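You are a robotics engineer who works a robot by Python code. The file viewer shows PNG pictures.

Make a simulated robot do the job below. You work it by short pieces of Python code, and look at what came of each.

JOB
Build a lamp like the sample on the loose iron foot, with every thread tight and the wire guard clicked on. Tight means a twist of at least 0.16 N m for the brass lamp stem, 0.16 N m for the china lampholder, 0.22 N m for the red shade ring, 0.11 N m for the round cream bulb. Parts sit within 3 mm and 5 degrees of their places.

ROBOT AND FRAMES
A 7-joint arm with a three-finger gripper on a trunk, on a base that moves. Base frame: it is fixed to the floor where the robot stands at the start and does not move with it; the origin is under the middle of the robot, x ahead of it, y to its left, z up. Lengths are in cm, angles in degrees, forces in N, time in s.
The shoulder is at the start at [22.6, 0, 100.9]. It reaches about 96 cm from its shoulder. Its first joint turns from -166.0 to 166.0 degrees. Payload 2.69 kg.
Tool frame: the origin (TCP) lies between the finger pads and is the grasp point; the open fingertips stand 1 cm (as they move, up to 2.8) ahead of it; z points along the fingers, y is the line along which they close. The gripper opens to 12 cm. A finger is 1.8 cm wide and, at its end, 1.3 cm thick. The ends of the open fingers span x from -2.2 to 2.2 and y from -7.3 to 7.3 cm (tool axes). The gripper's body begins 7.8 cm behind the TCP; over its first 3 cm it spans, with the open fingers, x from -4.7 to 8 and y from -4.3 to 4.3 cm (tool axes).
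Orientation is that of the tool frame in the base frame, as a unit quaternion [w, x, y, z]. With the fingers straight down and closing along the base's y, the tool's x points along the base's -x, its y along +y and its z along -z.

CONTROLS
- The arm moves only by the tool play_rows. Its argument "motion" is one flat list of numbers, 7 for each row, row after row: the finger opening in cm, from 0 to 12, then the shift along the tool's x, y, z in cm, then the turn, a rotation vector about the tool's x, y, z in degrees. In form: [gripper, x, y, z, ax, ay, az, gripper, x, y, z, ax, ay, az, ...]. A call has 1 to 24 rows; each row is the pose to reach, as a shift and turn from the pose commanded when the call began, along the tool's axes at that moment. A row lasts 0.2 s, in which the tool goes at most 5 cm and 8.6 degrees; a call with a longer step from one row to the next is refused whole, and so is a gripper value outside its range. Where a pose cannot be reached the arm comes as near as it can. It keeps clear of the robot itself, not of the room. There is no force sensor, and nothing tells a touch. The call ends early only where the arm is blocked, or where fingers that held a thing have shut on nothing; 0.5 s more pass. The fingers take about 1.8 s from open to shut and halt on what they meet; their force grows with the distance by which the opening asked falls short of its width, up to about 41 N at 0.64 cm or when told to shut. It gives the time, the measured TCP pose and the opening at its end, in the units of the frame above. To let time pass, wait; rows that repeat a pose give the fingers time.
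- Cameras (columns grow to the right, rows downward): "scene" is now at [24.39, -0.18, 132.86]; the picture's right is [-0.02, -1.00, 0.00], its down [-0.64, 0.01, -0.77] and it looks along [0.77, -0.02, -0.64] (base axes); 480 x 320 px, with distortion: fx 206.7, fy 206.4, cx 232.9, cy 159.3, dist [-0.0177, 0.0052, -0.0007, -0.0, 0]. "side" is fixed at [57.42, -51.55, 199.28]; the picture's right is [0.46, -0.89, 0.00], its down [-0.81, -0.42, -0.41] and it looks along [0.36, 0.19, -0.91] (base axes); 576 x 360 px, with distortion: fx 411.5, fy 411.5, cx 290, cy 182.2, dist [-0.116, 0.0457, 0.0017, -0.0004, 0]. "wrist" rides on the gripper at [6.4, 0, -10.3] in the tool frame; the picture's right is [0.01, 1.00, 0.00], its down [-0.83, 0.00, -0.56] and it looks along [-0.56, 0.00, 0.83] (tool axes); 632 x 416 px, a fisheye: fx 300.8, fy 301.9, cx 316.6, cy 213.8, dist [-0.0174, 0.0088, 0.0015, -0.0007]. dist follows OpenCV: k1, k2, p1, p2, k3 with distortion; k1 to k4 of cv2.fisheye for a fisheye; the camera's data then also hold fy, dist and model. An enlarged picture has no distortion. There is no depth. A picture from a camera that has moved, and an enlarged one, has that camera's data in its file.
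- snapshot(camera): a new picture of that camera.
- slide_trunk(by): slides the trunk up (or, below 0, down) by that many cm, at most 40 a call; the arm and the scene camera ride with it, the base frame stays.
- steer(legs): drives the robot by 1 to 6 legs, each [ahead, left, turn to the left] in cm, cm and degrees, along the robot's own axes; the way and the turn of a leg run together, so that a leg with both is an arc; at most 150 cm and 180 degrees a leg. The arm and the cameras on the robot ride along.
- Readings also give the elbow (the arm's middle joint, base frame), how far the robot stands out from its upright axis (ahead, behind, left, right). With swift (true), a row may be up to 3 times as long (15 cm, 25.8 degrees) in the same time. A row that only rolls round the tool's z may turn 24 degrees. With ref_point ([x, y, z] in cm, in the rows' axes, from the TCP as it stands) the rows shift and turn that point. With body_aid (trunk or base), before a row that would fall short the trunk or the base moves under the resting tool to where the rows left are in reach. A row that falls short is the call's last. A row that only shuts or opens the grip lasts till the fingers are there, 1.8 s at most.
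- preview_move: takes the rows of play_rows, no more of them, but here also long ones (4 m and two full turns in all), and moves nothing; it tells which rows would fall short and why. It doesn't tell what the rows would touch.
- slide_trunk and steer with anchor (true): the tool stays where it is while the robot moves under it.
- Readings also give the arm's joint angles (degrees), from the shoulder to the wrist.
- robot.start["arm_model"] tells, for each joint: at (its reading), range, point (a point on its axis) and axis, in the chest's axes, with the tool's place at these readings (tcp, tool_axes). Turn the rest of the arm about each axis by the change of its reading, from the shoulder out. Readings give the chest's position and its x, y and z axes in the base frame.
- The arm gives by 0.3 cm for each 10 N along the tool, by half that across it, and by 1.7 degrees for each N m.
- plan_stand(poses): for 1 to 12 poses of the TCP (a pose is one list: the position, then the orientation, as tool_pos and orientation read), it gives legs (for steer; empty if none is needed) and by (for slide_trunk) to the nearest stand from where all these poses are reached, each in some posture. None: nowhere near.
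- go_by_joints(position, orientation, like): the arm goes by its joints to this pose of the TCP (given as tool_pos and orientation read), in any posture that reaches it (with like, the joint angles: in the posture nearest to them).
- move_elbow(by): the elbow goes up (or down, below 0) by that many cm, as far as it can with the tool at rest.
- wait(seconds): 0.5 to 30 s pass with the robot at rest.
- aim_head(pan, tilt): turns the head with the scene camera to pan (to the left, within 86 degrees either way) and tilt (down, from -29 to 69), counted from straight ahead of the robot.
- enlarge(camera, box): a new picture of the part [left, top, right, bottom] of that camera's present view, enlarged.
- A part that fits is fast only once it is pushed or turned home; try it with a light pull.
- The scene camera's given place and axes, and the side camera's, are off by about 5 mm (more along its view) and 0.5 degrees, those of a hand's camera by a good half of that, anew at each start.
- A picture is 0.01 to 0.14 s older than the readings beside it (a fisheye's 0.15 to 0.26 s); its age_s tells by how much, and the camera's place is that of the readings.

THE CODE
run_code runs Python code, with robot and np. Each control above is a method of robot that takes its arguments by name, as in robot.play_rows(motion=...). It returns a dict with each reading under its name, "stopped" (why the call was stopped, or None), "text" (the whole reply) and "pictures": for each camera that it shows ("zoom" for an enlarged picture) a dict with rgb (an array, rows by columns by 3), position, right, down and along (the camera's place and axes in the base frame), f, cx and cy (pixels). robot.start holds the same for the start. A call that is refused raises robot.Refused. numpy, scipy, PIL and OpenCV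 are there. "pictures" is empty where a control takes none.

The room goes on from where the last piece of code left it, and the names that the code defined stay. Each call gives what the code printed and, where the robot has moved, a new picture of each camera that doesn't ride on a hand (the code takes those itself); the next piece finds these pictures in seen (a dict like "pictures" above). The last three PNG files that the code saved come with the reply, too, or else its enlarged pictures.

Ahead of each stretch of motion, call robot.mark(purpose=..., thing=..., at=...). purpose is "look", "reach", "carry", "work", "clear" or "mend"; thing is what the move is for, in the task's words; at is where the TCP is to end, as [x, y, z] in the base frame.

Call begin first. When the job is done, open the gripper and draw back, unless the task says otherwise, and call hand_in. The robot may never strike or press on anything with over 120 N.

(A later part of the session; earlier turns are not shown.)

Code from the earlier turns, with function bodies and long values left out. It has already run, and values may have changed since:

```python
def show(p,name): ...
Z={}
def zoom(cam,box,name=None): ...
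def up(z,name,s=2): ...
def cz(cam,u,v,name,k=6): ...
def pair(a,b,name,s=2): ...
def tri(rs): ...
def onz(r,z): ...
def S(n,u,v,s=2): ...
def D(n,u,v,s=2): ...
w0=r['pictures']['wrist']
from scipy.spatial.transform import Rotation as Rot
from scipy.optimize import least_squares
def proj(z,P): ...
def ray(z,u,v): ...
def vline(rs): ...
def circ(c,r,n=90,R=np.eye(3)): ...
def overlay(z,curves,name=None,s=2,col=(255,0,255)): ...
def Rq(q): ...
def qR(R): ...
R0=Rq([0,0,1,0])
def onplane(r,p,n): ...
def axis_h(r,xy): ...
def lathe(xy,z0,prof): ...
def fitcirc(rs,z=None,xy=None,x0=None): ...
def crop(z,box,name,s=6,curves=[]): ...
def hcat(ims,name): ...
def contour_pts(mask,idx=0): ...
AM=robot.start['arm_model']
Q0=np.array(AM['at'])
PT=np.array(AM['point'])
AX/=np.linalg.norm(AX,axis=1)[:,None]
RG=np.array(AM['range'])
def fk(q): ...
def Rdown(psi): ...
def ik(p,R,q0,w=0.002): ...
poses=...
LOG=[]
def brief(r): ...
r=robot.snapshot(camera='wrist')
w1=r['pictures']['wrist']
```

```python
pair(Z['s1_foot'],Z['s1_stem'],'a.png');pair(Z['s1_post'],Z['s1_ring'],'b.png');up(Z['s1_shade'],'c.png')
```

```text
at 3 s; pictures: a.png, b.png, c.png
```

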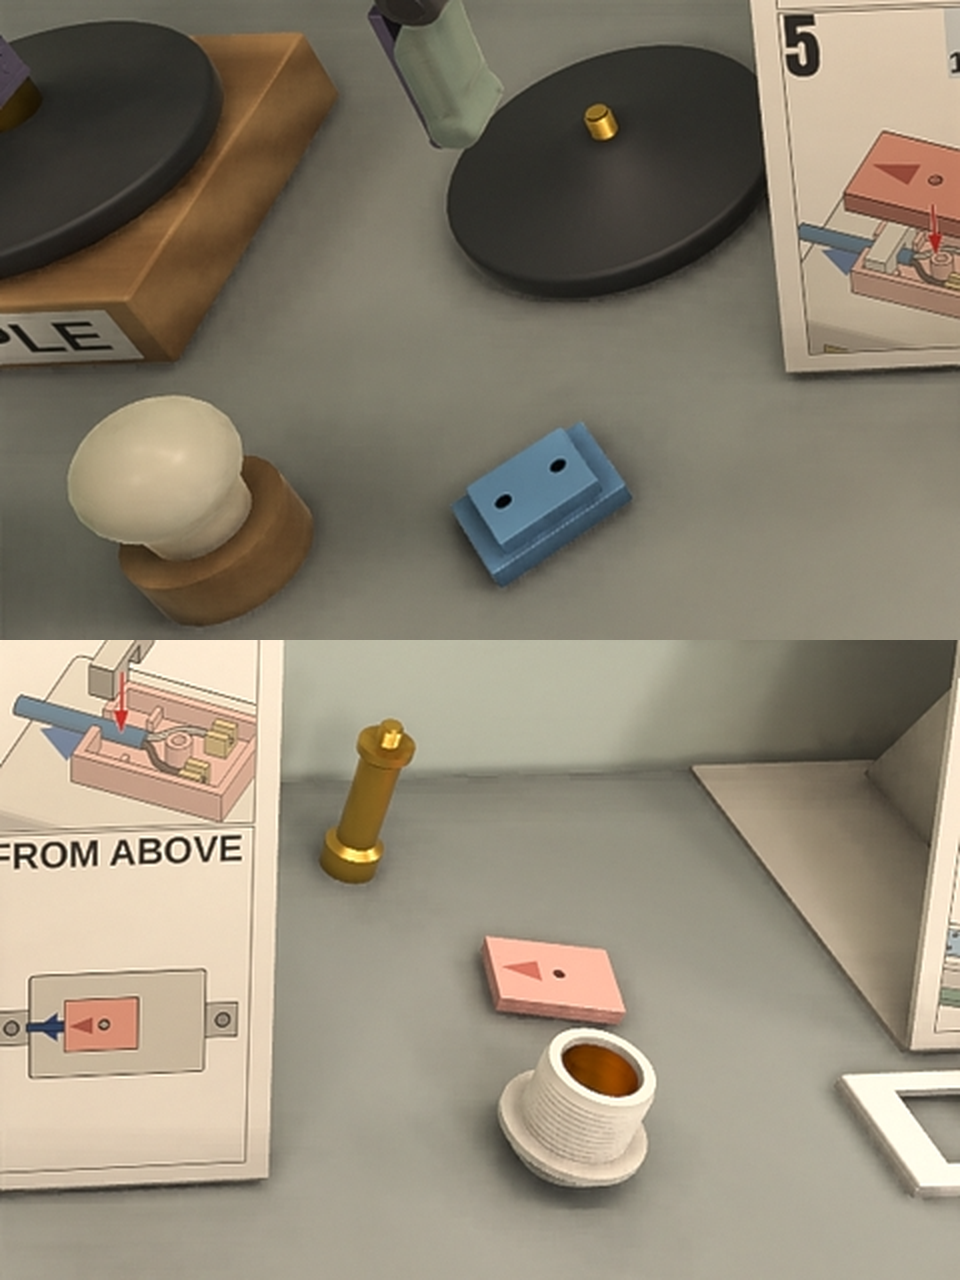

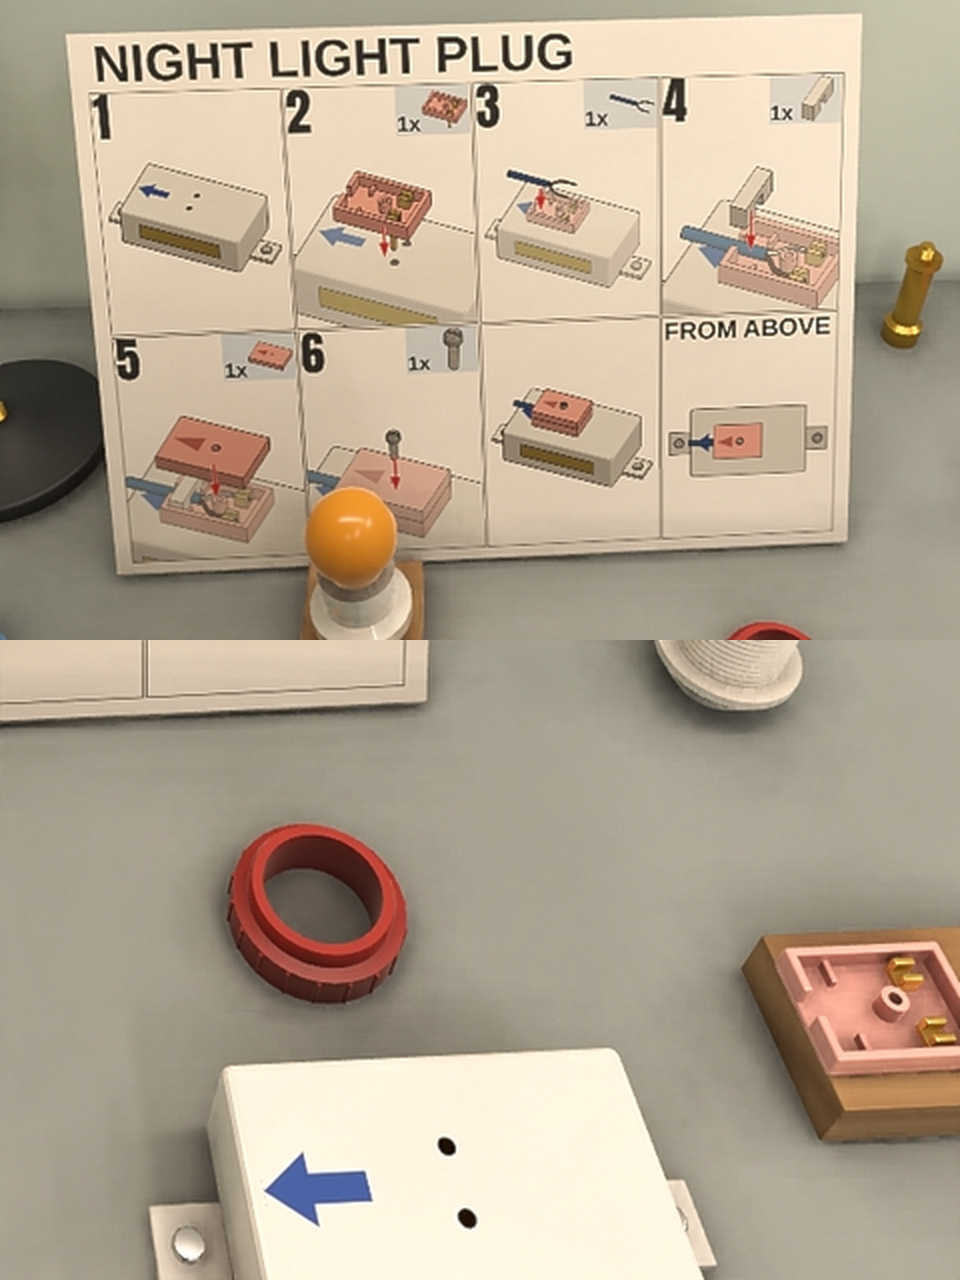

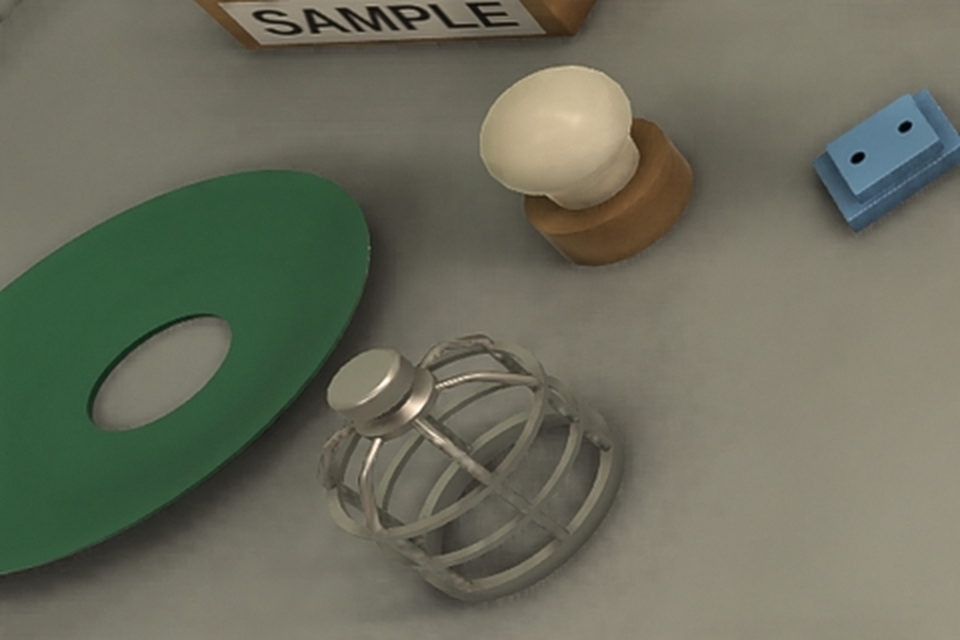

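```python
OBS=[]  # (feature, picture, u, v)
def ob(pic,d,s=2,dv=0):
    for k,(u,v) in d.items(): OBS.append((k,pic,(u+.5)/s-.5,(v-dv+.5)/s-.5))
ob('s_foot',dict(stud=(539,147),bulb=(260,402),blue1=(571,476),blue2=(615,450),scb=(128,387),sct=(109,297),p1_bl=(810,390),p1_back=(776,99)))
ob('d_foot',dict(stud=(783,761),bulb=(174,1110),blue1=(528,1289),blue2=(598,1271),scb=(222,871),sct=(179,808),p1_bl=(900,1254)),dv=640)
ob('s_shade',dict(guardtop=(749,240),shadehole=(294,387)));ob('d_shade',dict(guardtop=(614,1096),shadehole=(396,850)),dv=640)
ob('s_stem',dict(stemtop=(368,90),pink=(560,358),p2_back=(677,187),fa=(103,353)));ob('d_stem',dict(stemtop=(600,717),pink=(656,1193)),dv=640)
ob('s_top',dict(sampletop=(560,97)),3);ob('d_top',dict(sampletop=(391,103)))
ob('s_ring',dict(ringtop=(269,388),holdertop=(702,130),p1_br=(332,266),wb1=(458,541),wb2=(491,588)));ob('d_ring',dict(ringtop=(158,1019),holdertop=(1006,974),p1_br=(528,849)),dv=640)
ob('s_post',dict(p1_tl=(153,112),p1_tr=(790,100),orange=(396,500)));ob('d_post',dict(p1_tl=(266,690),p1_tr=(916,957),orange=(358,1153),fa=(715,1214)),dv=640)
ob('s_post2',dict(p2_tl=(506,70),p2_bl=(447,496)));ob('d_post2',dict(p2_tl=(645,742),p2_bl=(429,1066),p2_back=(511,837)),dv=640)
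ob('w_f1',dict(blue1=(869,824),blue2=(839,850),guardtop=(875,779),bulb=(1104,914)));ob('w_shade0',dict(shadehole=(642,594)))
ob('w1_a',dict(blue1=(597.5,378.5),blue2=(545.5,429),stud=(642.5,908),bulb=(1006,381),p1_bl=(333,566),scb=(1102,612),sct=(1146,668),p1_back=(407,1028)))
ob('w1_b',dict(guardtop=(296,650),shadehole=(524,844)))
ob('w1_c',dict(p1_br=(335,97),pink=(232,212),orange=(622,76),fa=(370,178)))
ob('s1_foot',dict(stud=(597,111),blue1=(503,501),blue2=(557.5,465.5),p1_bl=(786,371),scb=(177,360),sct=(127,299)))
ob('s1_stem',dict(stemtop=(392,725),pink=(559,973.5),holdertop=(602,1067),p1_br=(269,1177),p2_back=(692,767),p2_bl=(907,1048),fa=(104,1024.5)),dv=640)
ob('s1_post',dict(p1_tl=(66,35),p1_tr=(862,15),orange=(351,534)))
ob('s1_ring',dict(ringtop=(323,890),wb1=(446.5,1146),wb2=(467,1218)),dv=640)
ob('s1_shade',dict(guardtop=(364,378),shadehole=(160,372)))
# points fixed to the tool (picture, u, v, function of the finger parameters)
TOB=[]
def tob(pic,u,v,fn,s=2): TOB.append((pic,(u+.5)/s-.5,(v+.5)/s-.5,fn))
# g: half pad width, pair centre x, tip z, heel z, pad y
for (u,v),a,b,zi in [((265,312),1,1,2),((222,440),-1,1,2),((200,500),1,-1,2),((168,607),-1,-1,2),((545,535),1,1,3),((350,884),-1,-1,3),((425,765),1,-1,3)]:
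    tob('w_f2',u,v,lambda g,a=a,b=b,zi=zi:[a*g[0]+b*g[1],g[4],g[zi]])
for (u,v),a,zi in [((1002,237),1,2),((1045,402),-1,2),((700,572),1,3),((790,757),-1,3)]:
    tob('w_f1',u,v,lambda g,a=a,zi=zi:[a*g[0],-g[4],g[zi]])
CAMT=np.array([6.4,0,-10.3]); CAMR=R0.T@np.c_[w0['right'],w0['down'],w0['along']]
def camR(z): return np.c_[z['right'],z['down'],z['along']]
def skey(n): z=Z[n]; return (n[0],)+tuple(np.round(z['position'],2))+tuple(np.round(z['along'],3))
def adj(z,m,e=None):
    R=camR(z); p=z['position']+R@m[:3]; R=R@Rot.from_rotvec(np.radians(m[3:])).as_matrix()
    if e is not None: p=p+e[:3]; R=Rot.from_rotvec(np.radians(e[3:])).as_matrix()@R
    o=dict(z); o.update(position=p,right=R[:,0],down=R[:,1],along=R[:,2]); return o
def toolcam(z,m):
    o=dict(z); o.update(position=CAMT,right=CAMR[:,0],down=CAMR[:,1],along=CAMR[:,2]); return adj(o,m)
def BA(verbose=True):
    global MOUNT,STN,FT,G
    from collections import Counter
    cnt=Counter(k for k,_ in set((o[0],skey(o[1])) for o in OBS)); obs=[o for o in OBS if cnt[o[0]]>1]
    fs=sorted(set(o[0] for o in obs)); sts=sorted(set(skey(o[1]) for o in obs if o[1][0]!='d'))
    P0=np.array([tri([ray(Z[o[1]],o[2],o[3]) for o in obs if o[0]==f])[0] for f in fs])
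    pics=sorted(set(o[1] for o in obs)); by={p:([fs.index(o[0]) for o in obs if o[1]==p],np.array([o[2:] for o in obs if o[1]==p])) for p in pics}
    sk={p:(sts.index(skey(p)) if p[0]!='d' else None) for p in pics}
    def un(x): return dict(s=x[:6],d=x[6:12],w=x[12:18]),x[18:23],x[23:23+6*len(sts)].reshape(-1,6),x[23+6*len(sts):].reshape(-1,3)
    def f(x):
        M,g,E,P=un(x); res=[]
        for p in pics: res.append(((proj(adj(Z[p],M[p[0]],None if sk[p] is None else E[sk[p]]),P[by[p][0]])-by[p][1])/0.5).ravel())
        for p,u,v,fn in TOB: res.append((proj(toolcam(Z[p],M['w']),np.array(fn(g)))[0]-[u,v])/3)
        res+=[M['s']/[.5,.5,.8,.5,.5,.5],M['d']/[.5,.5,.8,.5,.5,.5],M['w']/[.3,.3,.4,.3,.3,.3],(E/[.1,.1,.1,.07,.07,.07]).ravel(),(g-[.85,1.3,.95,-3.8,6.0])/[.1,.1,.1,1,.05]]
        return np.concatenate(res)
    x0=np.r_[np.zeros(18),[.85,1.3,.95,-3.8,6.0],np.zeros(6*len(sts)),P0.ravel()]
    s=least_squares(f,x0,loss='soft_l1',f_scale=2); MOUNT,G,E,P=un(s.x); STN=dict(zip(sts,E)); FT=dict(zip(fs,P))
    sd=np.sqrt(np.diag(np.linalg.inv(s.jac.T@s.jac))); SM,_,_,SP=un(sd)
    if verbose:
        print(MOUNT,'\nsd',SM,'\nG',G)
        for k,e in STN.items(): print(k[0],np.array(k[1:4]),e)
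        for k,p,q in zip(fs,P,SP): print(k,p,q)
        for p in pics:
            e=proj(C(p),P[by[p][0]])-by[p][1]
            for i,ee in zip(by[p][0],e):
                if np.abs(ee).max()>1.2: print('res',p,fs[i],ee)
def C(n): return adj(Z[n],MOUNT[n[0]],STN.get(skey(n)))
BA()
```

```text
{'s': array([-0.03,  0.14,  0.15, -0.32,  0.28,  0.3 ]), 'd': array([-0.05, -0.01,  0.12, -0.36, -0.29,  0.5 ]), 'w': array([-0.4 ,  0.01,  0.05,  0.2 , -0.02, -0.26])} 
sd {'s': array([0.16, 0.19, 0.19, 0.16, 0.15, 0.13]), 'd': array([0.29, 0.32, 0.32, 0.17, 0.14, 0.12]), 'w': array([0.04, 0.07, 0.13, 0.16, 0.15, 0.11])} 
G [ 0.85  1.26  0.94 -3.74  6.01]
s [ 24.39  -0.18 132.86] [ 0.01  0.01 -0.    0.02 -0.03 -0.01]
s [ 54.61 -24.87 132.86] [-0.01 -0.01 -0.   -0.02  0.04  0.01]
w [ 47.59  29.45 112.28] [-0.02 -0.01 -0.01 -0.01 -0.01  0.02]
w [ 77.76   4.7  112.09] [ 0.02  0.    0.02  0.01 -0.   -0.01]
blue1 [84.6   4.11 81.33] [0.13 0.11 0.18]
blue2 [85.89  2.73 81.33] [0.14 0.11 0.18]
bulb [83.68 13.38 85.37] [0.12 0.1  0.18]
fa [ 94.47 -39.36  85.55] [0.18 0.18 0.21]
guardtop [73.19 11.31 89.5 ] [0.11 0.09 0.16]
holdertop [ 92.42 -57.47  84.94] [0.2  0.22 0.23]
orange [ 86.82 -17.97  88.18] [0.15 0.13 0.18]
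p1_back [109.66  -3.32  79.71] [0.27 0.15 0.25]
p1_bl [90.29 -3.76 80.17] [0.15 0.12 0.19]
p1_br [ 91.35 -45.75  80.14] [0.19 0.19 0.22]
p1_tl [105.3   -3.38 106.03] [0.17 0.12 0.18]
p1_tr [106.49 -45.33 106.  ] [0.2  0.19 0.21]
p2_back [115.22 -73.64  79.66] [0.28 0.29 0.28]
p2_bl [ 97.01 -73.9   80.03] [0.25 0.28 0.28]
p2_tl [111.04 -73.55 106.5 ] [0.25 0.27 0.26]
pink [100.84 -60.7   80.67] [0.22 0.24 0.24]
ringtop [ 82.81 -39.55  81.87] [0.17 0.17 0.21]
sampletop [ 98.57  26.67 107.48] [0.15 0.11 0.18]
scb [91.73 19.69 79.68] [0.15 0.12 0.2 ]
sct [91.72 19.62 83.52] [0.14 0.11 0.19]
shadehole [77.74 26.74 79.92] [0.13 0.1  0.19]
stemtop [108.92 -54.38  87.87] [0.22 0.22 0.23]
stud [100.49   5.64  83.52] [0.16 0.12 0.19]
wb1 [ 73.71 -40.73  83.88] [0.17 0.17 0.22]
wb2 [ 71.8  -40.76  83.9 ] [0.17 0.17 0.22]
res d_post fa [-2.61 -1.5 ]
at 3 s; pictures: none, as the robot has not moved
```

```python
from scipy.interpolate import PchipInterpolator, CubicSpline
from scipy.spatial.transform import Slerp
class St: pass
st=St(); st.p=np.array([84.24,4.72,101.98]); st.R=Rdown(180); st.g=12.0; st.r=LOG[-1]
def rows_for(poses):
    m=[]
    for g,p,R in poses: m+=[float(g),*(st.R.T@(np.array(p)-st.p)),*np.degrees(Rot.from_matrix(st.R.T@R).as_rotvec())]
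    return [round(float(a),4) for a in m]
def fkw(r):
    p,R,P=fk(np.array(r['joint angles'])); return p,R
def report(r):
    e=np.array(r['tool_pos'])-st.p; er=np.degrees(Rot.from_matrix(st.R.T@Rq(r['orientation'])).as_rotvec())
    p,R=fkw(r); ej=p+np.array(r['chest position'])-st.p; erj=np.degrees(Rot.from_matrix(st.R.T@R).as_rotvec())
    print('t',r['time_s'],'cmd',st.p,'psi %.1f'%(np.degrees(np.arctan2(st.R[1,0],st.R[0,0]))%360),'err',e,er,'fk',ej,erj,'open',r['opening'],'\n   J',r['joint angles'],'elb',r['elbow'],'chest',r['chest position'],'STOP '+str(r['stopped']) if r['stopped'] else '')
def play(poses,**kw):
    for i in range(0,len(poses),24):
        ch=poses[i:i+24]; r=robot.play_rows(motion=rows_for(ch),**kw)
        st.g,st.p,st.R=ch[-1][0],np.array(ch[-1][1],float),ch[-1][2]; st.r=r
        LOG.append({**{k:v for k,v in r.items() if k!='pictures'},'cp':st.p.copy(),'cR':st.R.copy()}); report(r)
        if r['stopped']: print(r['text']); raise RuntimeError('stopped')
    return r
def path(wps,R=None,g=None,v=4.5,w=8.0,acc=1.5,gspan=(0,1),rspan=(0,1)):
    P=np.array([st.p]+[np.array(a,float) for a in wps]); R=st.R if R is None else R; g=st.g if g is None else g
    d=np.r_[0,np.cumsum(np.maximum(np.linalg.norm(np.diff(P,axis=0),axis=1),1e-6))]
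    sp=PchipInterpolator(d/d[-1],P); u=np.linspace(0,1,600); X=sp(u); L=np.r_[0,np.cumsum(np.linalg.norm(np.diff(X,axis=0),axis=1)+1e-9)]; s=L/L[-1]
    rv=Rot.from_matrix(st.R.T@R).as_rotvec(); ang=np.degrees(np.linalg.norm(rv))
    fr=lambda s,sp_: np.clip((s-sp_[0])/(sp_[1]-sp_[0]),0,1)
    cost=np.r_[0,np.cumsum(np.maximum(np.diff(L)/v,np.diff(fr(s,rspan))*ang/w))]; T=cost[-1]
    a=min(acc/v,1); n=1
    while True:
        k=np.arange(n); steps=np.minimum(1,np.minimum((k+1)*a,(n-k-.4)*a))
        if steps.sum()>=T: break
        n+=1
    c=np.cumsum(steps)/steps.sum()*T; uu=np.interp(c,cost,u); ss=np.interp(c,cost,s)
    return [(st.g+(g-st.g)*fr(b,gspan),sp(a_),st.R@Rot.from_rotvec(rv*fr(b,rspan)).as_matrix()) for a_,b in zip(uu,ss)]
def preview(poses):
    if len(poses)>24: poses=[poses[int(i)] for i in np.linspace(0,len(poses)-1,24)]
    r=robot.preview_move(motion=rows_for(poses)); print(r['text']); return r
ps=path([[87,-25,101],[92,-50,99],[98,-54.4,97]],g=5.5); print(len(ps)); r=preview(ps); print(r.keys())
r=preview(path([[87,-25,101],[92,-50,99],[100,-54.4,97],[108.9,-54.4,93],[108.9,-54.4,87]],g=5.5))
```

```text
17
every row is in reach
dict_keys(['stopped', 'text', 'every row is in reach', 'pictures'])
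every row is in reach
at 3 s; pictures: scene, side
```

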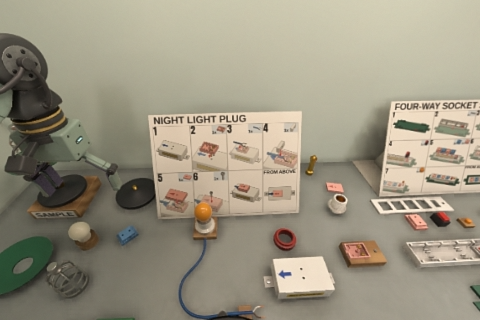

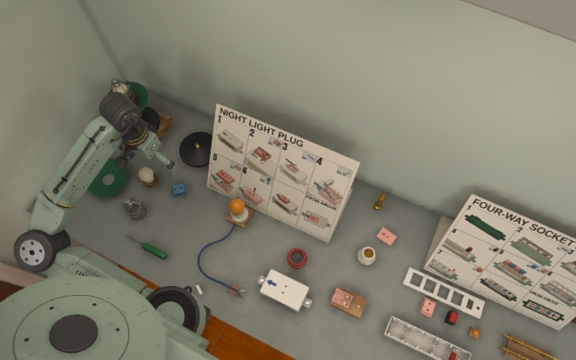

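```python
r=play(ps)
CP={}
def snap(name):
    r=robot.snapshot(camera='wrist'); Z[name]=r['pictures']['wrist']; CP[name]=(st.p.copy(),st.R.copy(),st.r['opening']); return Z[name]
up(snap('w2'),'a.png'); up(cz('wrist',316,190,'w2_a',1.9),'b.png')
print(Z['w2']['position']-st.R@CAMT-st.p)
```

```text
t 6.6 cmd [ 98.  -54.4  97. ] psi 180.0 err [ 0.1  -0.13 -0.1 ] [-0.   -0.11 -0.11] fk [ 0.11 -0.07 -0.09] [ 0.06 -0.02 -0.03] open 5.6 
   J [-12.4, 109.3, 81.3, 85.9, -108.9, -99.5, -76.6] elb [86.29, -21.02, 113.15] chest [42.89, -24.73, 100.94] 
[ 0.14 -0.12 -0.07]
at 7 s; pictures: scene, side, a.png, b.png
```

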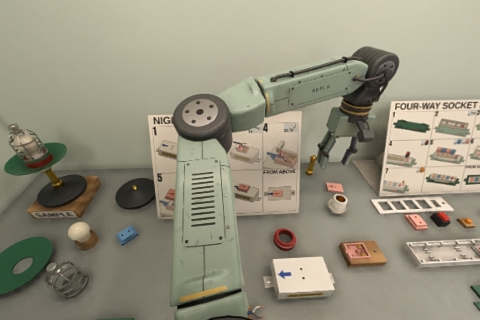

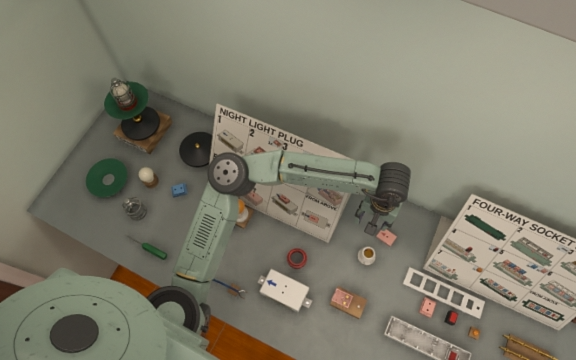

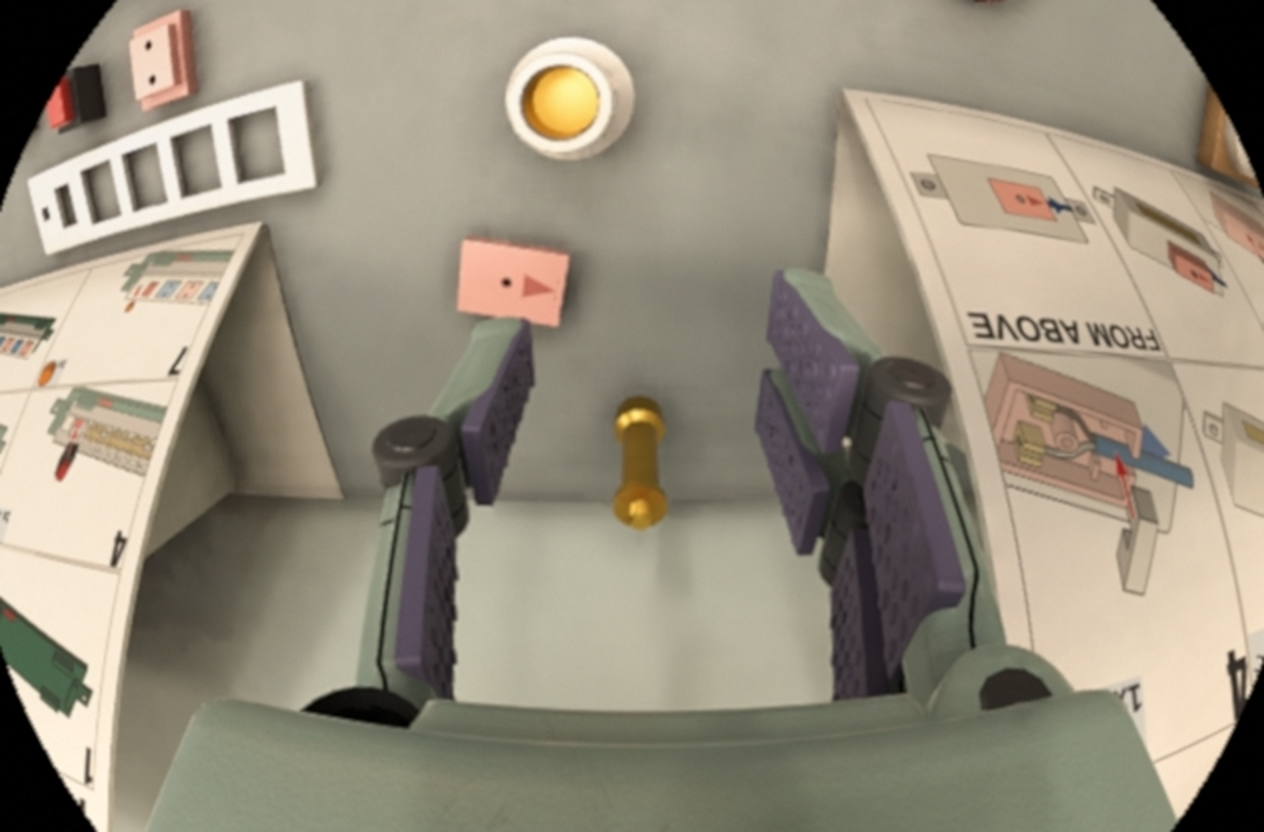

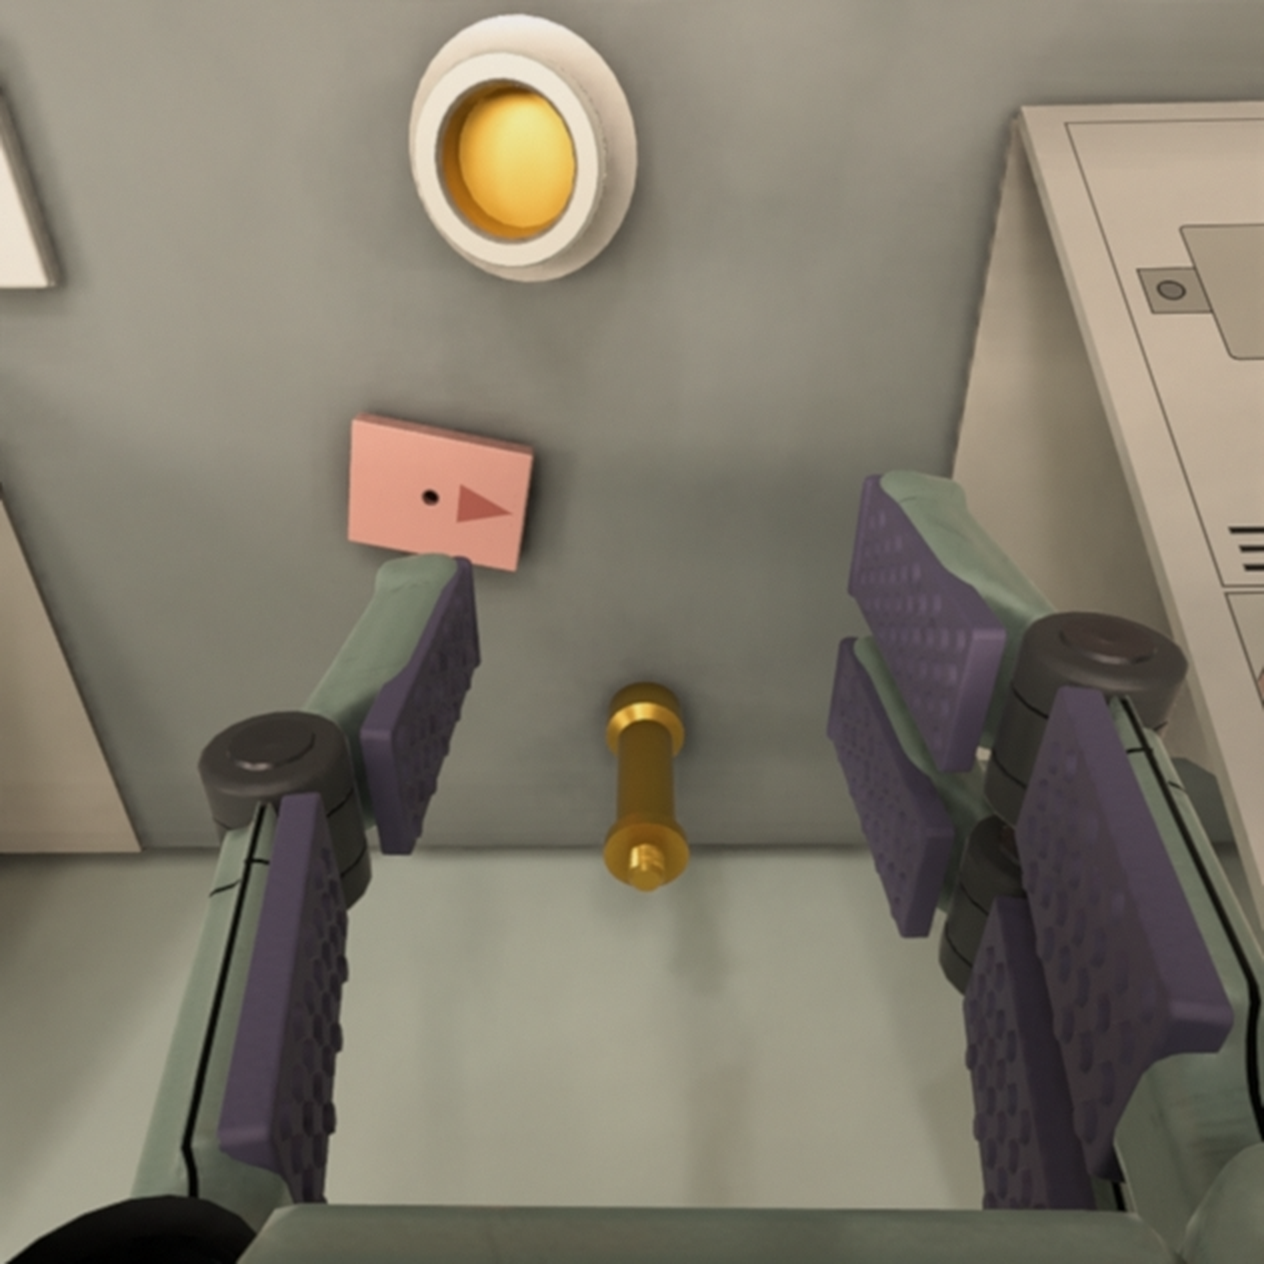

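```python
ob('w2_a',dict(pink=(430,497),stemtop=(647,879),holdertop=(508,163),p1_br=(1022,107)))
ob('w2',dict(fa=(1020,199),p2_bl=(260,225),p2_back=(343,498)))
BA()
def segdist(a,b,c,d):
    A=a+np.linspace(0,1,60)[:,None]*(b-a);B=c+np.linspace(0,1,60)[:,None]*(d-c)
    return np.linalg.norm(A[:,None]-B[None],axis=2).min()
def poster_clear(q,ch):
    P=fk(np.array(q))[2]+ch
    return min(segdist(P[i],P[i+1],FT[a],FT[b]) for i in (3,4) for a,b in [('p1_tl','p1_tr'),('p1_tr','p1_br'),('p1_tl','p1_bl')])
ch=np.array([42.83,-24.72,100.97])
q=np.array(st.r['joint angles'])
for q2 in [109,115,120,123]:
    qq=q.copy()
    def f(x):
        pp,RR,_=fk(x); return np.r_[pp+ch-st.p,30*Rot.from_matrix(RR@st.R.T).as_rotvec(),x[1]-q2]
    qq=least_squares(f,q).x; print('q2',q2,qq.round(0),fk(qq)[2][3]+ch)
    for p in [[103,-54.4,95],[108.9,-54.4,92],[108.9,-54.4,87]]:
        qq,e=ik(np.array(p)-ch,st.R,qq); print('   ',p,qq.round(0),fk(qq)[2][3]+ch,round(poster_clear(qq,ch),1))
tc=toolcam(Z['w2_a'],MOUNT['w'])
for y,pp in [(2.8,[(866,480),(849,590),(842,642),(827,730),(975,632),(901,935)]),(-2.8,[(471,562),(480,662),(390,733),(411,852)])]:
    for u,v in pp: print(onplane(ray(tc,u/2-.25,v/2-.25),np.array([0,y,0]),np.array([0,1,0.])))
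```

```text
{'s': array([-0.03,  0.05,  0.1 , -0.24,  0.31,  0.12]), 'd': array([-0.19, -0.21, -0.19, -0.35, -0.15,  0.35]), 'w': array([-0.4 , -0.01,  0.06,  0.11, -0.06, -0.39])} 
sd {'s': array([0.13, 0.18, 0.16, 0.15, 0.11, 0.1 ]), 'd': array([0.23, 0.31, 0.22, 0.16, 0.11, 0.08]), 'w': array([0.03, 0.06, 0.13, 0.15, 0.11, 0.09])} 
G [ 0.85  1.26  0.95 -3.72  6.  ]
s [ 24.39  -0.18 132.86] [-0.02  0.01 -0.04  0.02 -0.01 -0.01]
s [ 54.61 -24.87 132.86] [ 0.02 -0.01  0.04 -0.02  0.02  0.01]
w [ 47.59  29.45 112.28] [-0.02 -0.02 -0.01 -0.02 -0.01  0.03]
w [ 77.76   4.7  112.09] [ 0.1   0.01  0.11 -0.03 -0.03 -0.02]
w [ 91.74 -54.52 107.23] [-0.08  0.   -0.1   0.02  0.02  0.03]
blue1 [84.75  4.06 81.36] [0.11 0.08 0.16]
blue2 [86.05  2.68 81.36] [0.11 0.08 0.16]
bulb [83.81 13.35 85.38] [0.11 0.08 0.16]
fa [ 94.65 -39.43  85.74] [0.12 0.09 0.16]
guardtop [73.29 11.27 89.51] [0.1  0.08 0.15]
holdertop [ 92.67 -57.6   85.16] [0.12 0.1  0.18]
orange [ 86.99 -18.04  88.29] [0.11 0.08 0.16]
p1_back [109.9   -3.36  79.76] [0.24 0.1  0.23]
p1_bl [90.46 -3.82 80.22] [0.12 0.08 0.16]
p1_br [ 91.6  -45.89  80.29] [0.12 0.09 0.17]
p1_tl [105.47  -3.35 106.15] [0.13 0.09 0.18]
p1_tr [106.73 -45.37 106.23] [0.14 0.1  0.17]
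p2_back [115.56 -73.8   79.93] [0.18 0.15 0.21]
p2_bl [ 97.31 -74.12  80.29] [0.15 0.14 0.21]
p2_tl [111.34 -73.64 106.81] [0.16 0.14 0.2 ]
pink [101.14 -60.86  80.88] [0.14 0.11 0.18]
ringtop [ 83.03 -39.68  82.01] [0.12 0.09 0.17]
sampletop [ 98.67  26.75 107.51] [0.12 0.1  0.18]
scb [91.88 19.68 79.67] [0.13 0.1  0.18]
sct [91.86 19.61 83.51] [0.12 0.1  0.18]
shadehole [77.84 26.71 79.87] [0.13 0.09 0.17]
stemtop [109.21 -54.49  88.08] [0.14 0.1  0.18]
stud [100.67   5.62  83.56] [0.12 0.09 0.18]
wb1 [ 73.9  -40.86  84.03] [0.12 0.1  0.18]
wb2 [ 71.98 -40.9   84.05] [0.12 0.1  0.18]
res d_post fa [-3.01 -1.34]
q2 109 [ -12.  109.   81.   86. -109. -100.  -77.] [ 86.64 -20.85 113.22]
    [103, -54.4, 95] [  -9.  107.   84.   77. -105.  -99.  -69.] [ 87.29 -22.54 111.76] 12.9
    [108.9, -54.4, 92] [  -4.  104.   88.   63. -101.  -98.  -60.] [ 87.91 -25.52 109.74] 8.4
    [108.9, -54.4, 87] [ -6. 100.  90.  66. -99. -94. -61.] [ 88.43 -24.75 107.36] 4.4
q2 115 [ -13.  115.   87.   86. -115.  -94.  -74.] [ 85.33 -20.78 116.34]
    [103, -54.4, 95] [ -10.  112.   91.   77. -112.  -94.  -68.] [ 86.33 -22.57 114.44] 13.6
    [108.9, -54.4, 92] [  -4.  108.   94.   63. -108.  -94.  -59.] [ 87.33 -25.61 111.79] 9.1
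    [108.9, -54.4, 87] [  -5.  104.   97.   66. -106.  -90.  -60.] [ 87.96 -24.93 109.57] 5.1
q2 120 [ -13.  120.   92.   86. -120.  -90.  -72.] [ 84.07 -21.07 118.83]
    [103, -54.4, 95] [  -9.  116.   96.   77. -117.  -91.  -66.] [ 85.4  -22.86 116.59] 14.2
    [108.9, -54.4, 92] [  -4.  111.  100.   63. -113.  -91.  -57.] [ 86.76 -25.88 113.45] 9.6
    [108.9, -54.4, 87] [  -5.  108.  102.   66. -111.  -87.  -59.] [ 87.47 -25.28 111.36] 5.6
q2 123 [ -13.  123.   96.   86. -123.  -87.  -71.] [ 83.24 -21.38 120.27]
    [103, -54.4, 95] [  -9.  119.  100.   77. -120.  -88.  -65.] [ 84.79 -23.16 117.84] 14.4
    [108.9, -54.4, 92] [  -3.  113.  104.   63. -117.  -89.  -56.] [ 86.38 -26.12 114.42] 9.9
    [108.9, -54.4, 87] [  -4.  110.  106.   66. -115.  -85.  -58.] [ 87.14 -25.58 112.41] 5.9
[2.1  2.8  2.55]
[0.42 2.8  2.58]
[-0.43  2.8   2.54]
[-2.13  2.8   2.66]
[ 2.31  2.8  -2.39]
[-1.74  2.8  -2.33]
[ 0.82 -2.8   2.54]
[-0.85 -2.8   2.52]
[ 1.21 -2.8  -2.55]
[-0.39 -2.8  -2.49]
at 7 s; pictures: none, as the robot has not moved
```

```python
r=play(path([[104.5,-54.38,94.5],[109.15,-54.37,93.0]],g=5.5,v=3.5))
r=robot.move_elbow(by=10); st.r=r; report(r); print(r['text'])
qq=np.array(r['joint angles']); print(poster_clear(qq,ch)); qq,e=ik(np.array([109.15,-54.37,88])-ch,st.R,qq); print(qq,poster_clear(qq,ch))
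up(snap('w3'),'a.png'); up(cz('wrist',316,190,'w3_a',2.4),'b.png')
pair(cz('scene',300,130,'s3',2.5),cz('side',365,180,'d3',3),'c.png')
```

```text
t 8.1 cmd [109.15 -54.37  93.  ] psi 180.0 err [ 0.3  -0.03 -0.19] [ 0.11 -0.   -0.  ] fk [ 0.34  0.06 -0.1 ] [ 0.01 -0.08 -0.13] open 5.6 
   J [-3.7, 104.7, 88.0, 60.7, -101.9, -98.8, -58.3] elb [88.09, -26.16, 109.97] chest [42.89, -24.73, 100.93] 
t 9.4 cmd [109.15 -54.37  93.  ] psi 180.0 err [ 0.28 -0.05 -0.17] [ 0.11 -0.11 -0.11] fk [ 0.3  -0.03 -0.05] [ 0.06 -0.17 -0.02] open 5.6 
   J [2.1, 123.3, 124.0, 60.8, -135.5, -81.8, -49.1] elb [83.9, -28.84, 118.84] chest [42.88, -24.74, 100.92] 
time_s: 9.4
tool_pos: [109.43, -54.42, 92.83]
orientation: [0.001, -0.001, 1.0, -0.001]
opening: 5.6
joint angles: [2.1, 123.3, 124.0, 60.8, -135.5, -81.8, -49.1]
elbow: [83.9, -28.84, 118.84]
trunk travel left (down, up): [-58.6, 2.7]
robot x, y, heading: [30.12, -24.72, 0.1]
stands out: [84.2, 30.6, 30.6, 34.8]
chest position: [42.88, -24.74, 100.92]
chest axes: [[1.0, 0.0, 0.0002], [0.0, 1.0, 0.0001], [-0.0002, -0.0001, 1.0]]
head pan, tilt: [-1.2, 39.7]
12.054956696564634
[   1.42  120.75  125.41   64.98 -133.9   -76.42  -50.87] 8.10744898814716
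at 9 s; pictures: scene, side, a.png, b.png, c.png
```

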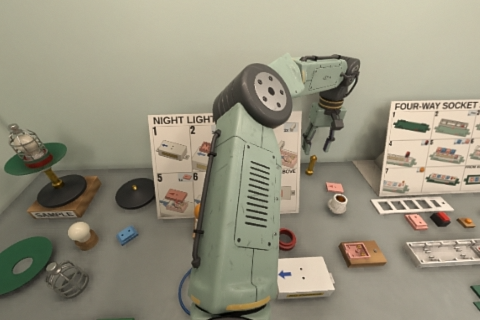

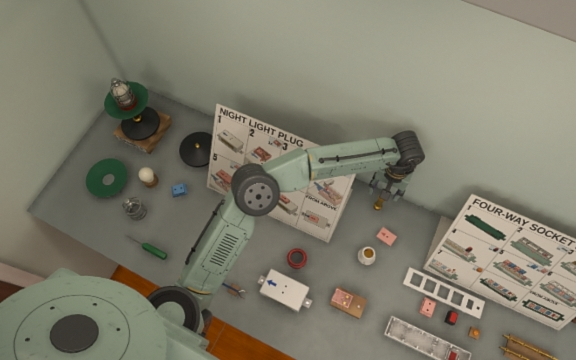

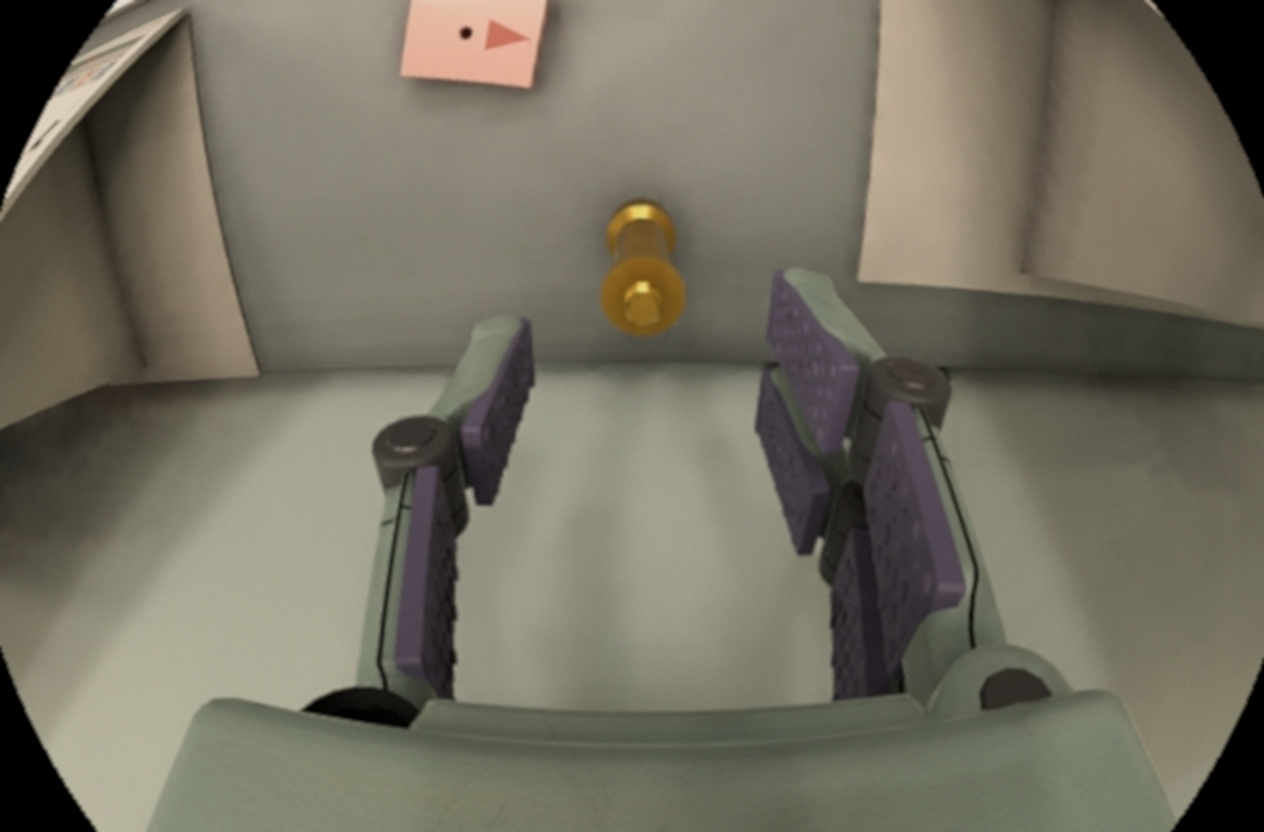

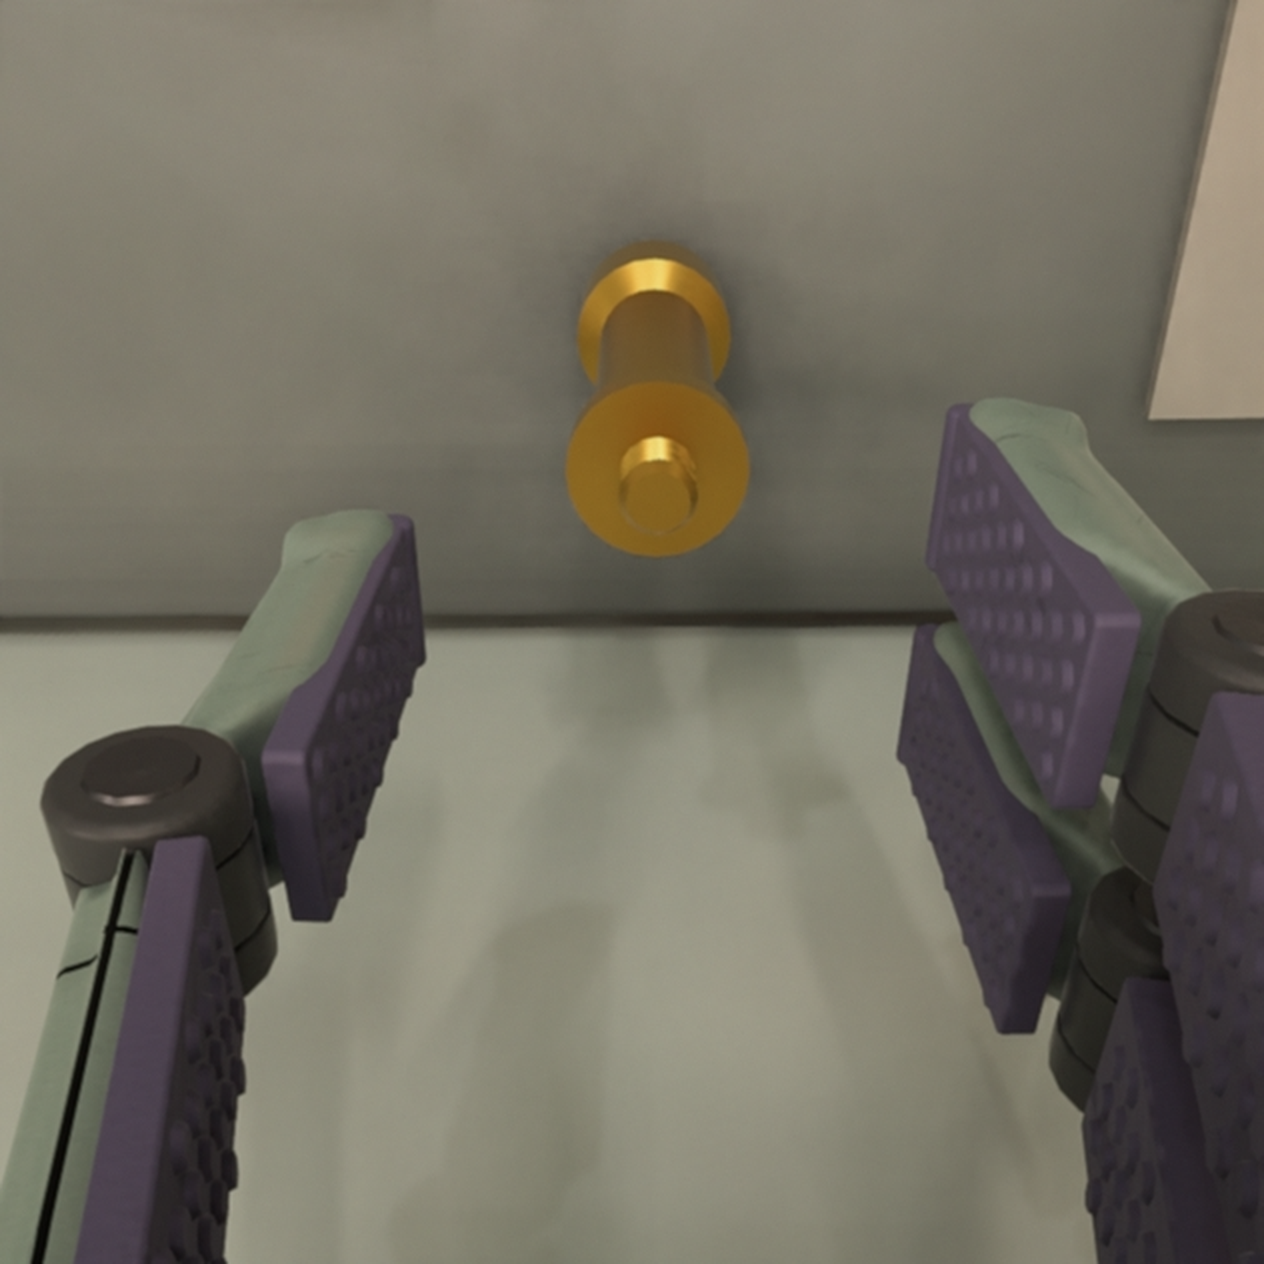

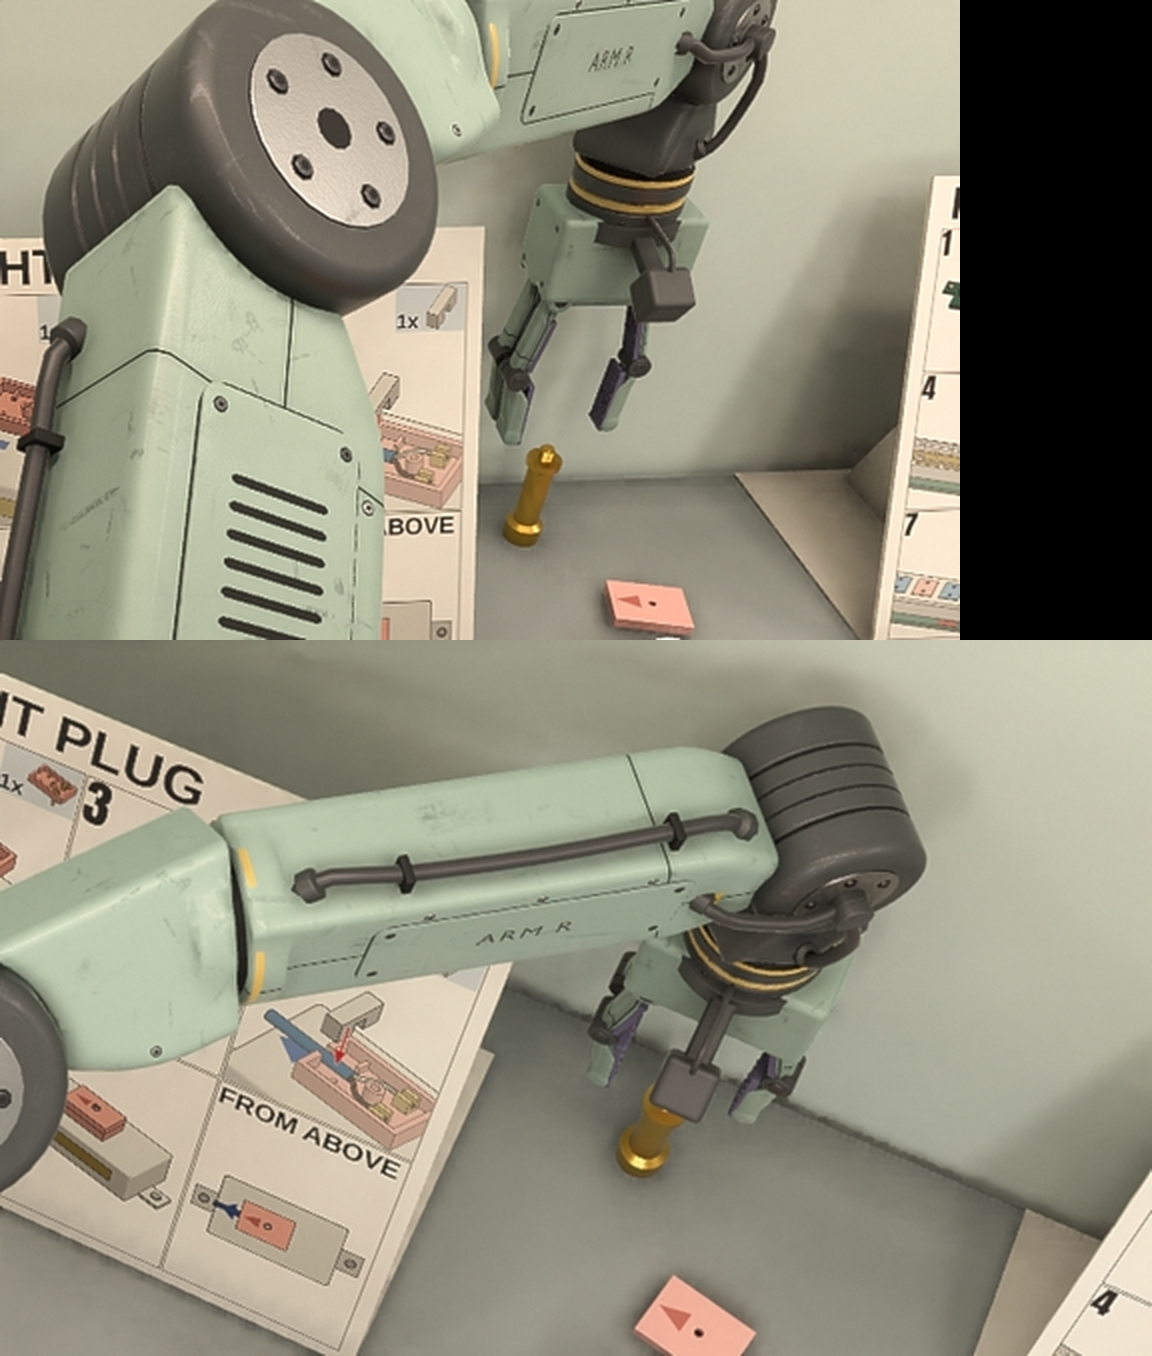

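```python
OBS=[o for o in OBS if not(o[0]=='fa' and o[1]=='d_post')]
ob('w3_a',dict(stemtop=(658,497),stemfl=(657.5,472))); ob('w2_a',dict(stemfl=(647,857)))
ob('w3',dict(pink=(466,33),p2_back=(258,375)))
for (u,v),a,b in [((950,410),1,1),((926,563),-1,1),((917,629),1,-1),((897,754),-1,-1)]:
    pass
BA(False)
def in_tool(n,P):
    c=C(n); t=toolcam(Z[n],MOUNT['w']); return t['position']+camR(t)@camR(c).T@(np.array(P)-c['position'])
def toolpose(n):
    c=C(n); t=toolcam(Z[n],MOUNT['w']); R=camR(c)@camR(t).T; return c['position']-R@t['position'],R
print(MOUNT['w'],FT['stemtop'],FT['stemfl'],in_tool('w3',FT['stemtop']),in_tool('w3',FT['stemfl']))
for k,e in STN.items(): print(k[0],np.array(k[1:4]),e)
print(toolpose('w3')[0]-st.p, toolpose('w2')[0]-CP['w2'][0])
stem=[(0,1.3),(1.4,1.3),(1.8,.9),(6.9,1.2),(7.3,1.2),(8.3,.43)]
z0=FT['stemtop'][2]-8.3
hcat([crop(C('w3_a'),[260,100,400,300],None,5,lathe(FT['stemfl'],z0,stem)),crop(C('w2_a'),[280,330,370,455],None,8,lathe(FT['stemfl'],z0,stem))],'a.png')
```

```text
[-0.4  -0.01  0.06  0.12 -0.03 -0.4 ] [109.24 -54.49  88.06] [109.27 -54.49  87.14] [ 0.21 -0.12  4.8 ] [ 0.18 -0.12  5.72]
s [ 24.39  -0.18 132.86] [-0.02  0.01 -0.04  0.02 -0.01 -0.01]
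s [ 54.61 -24.87 132.86] [ 0.02 -0.01  0.04 -0.02  0.02  0.01]
w [ 47.59  29.45 112.28] [-0.02 -0.02 -0.01 -0.03 -0.01  0.03]
w [ 77.76   4.7  112.09] [ 0.11  0.01  0.1  -0.03 -0.04 -0.02]
w [ 91.74 -54.52 107.23] [-0.05 -0.   -0.1   0.02  0.02  0.04]
w [103.03 -54.37 103.13] [-0.03 -0.    0.01  0.01  0.01 -0.01]
[ 0.29  0.   -0.14] [ 0.11 -0.13 -0.16]
at 9 s; pictures: a.png
```

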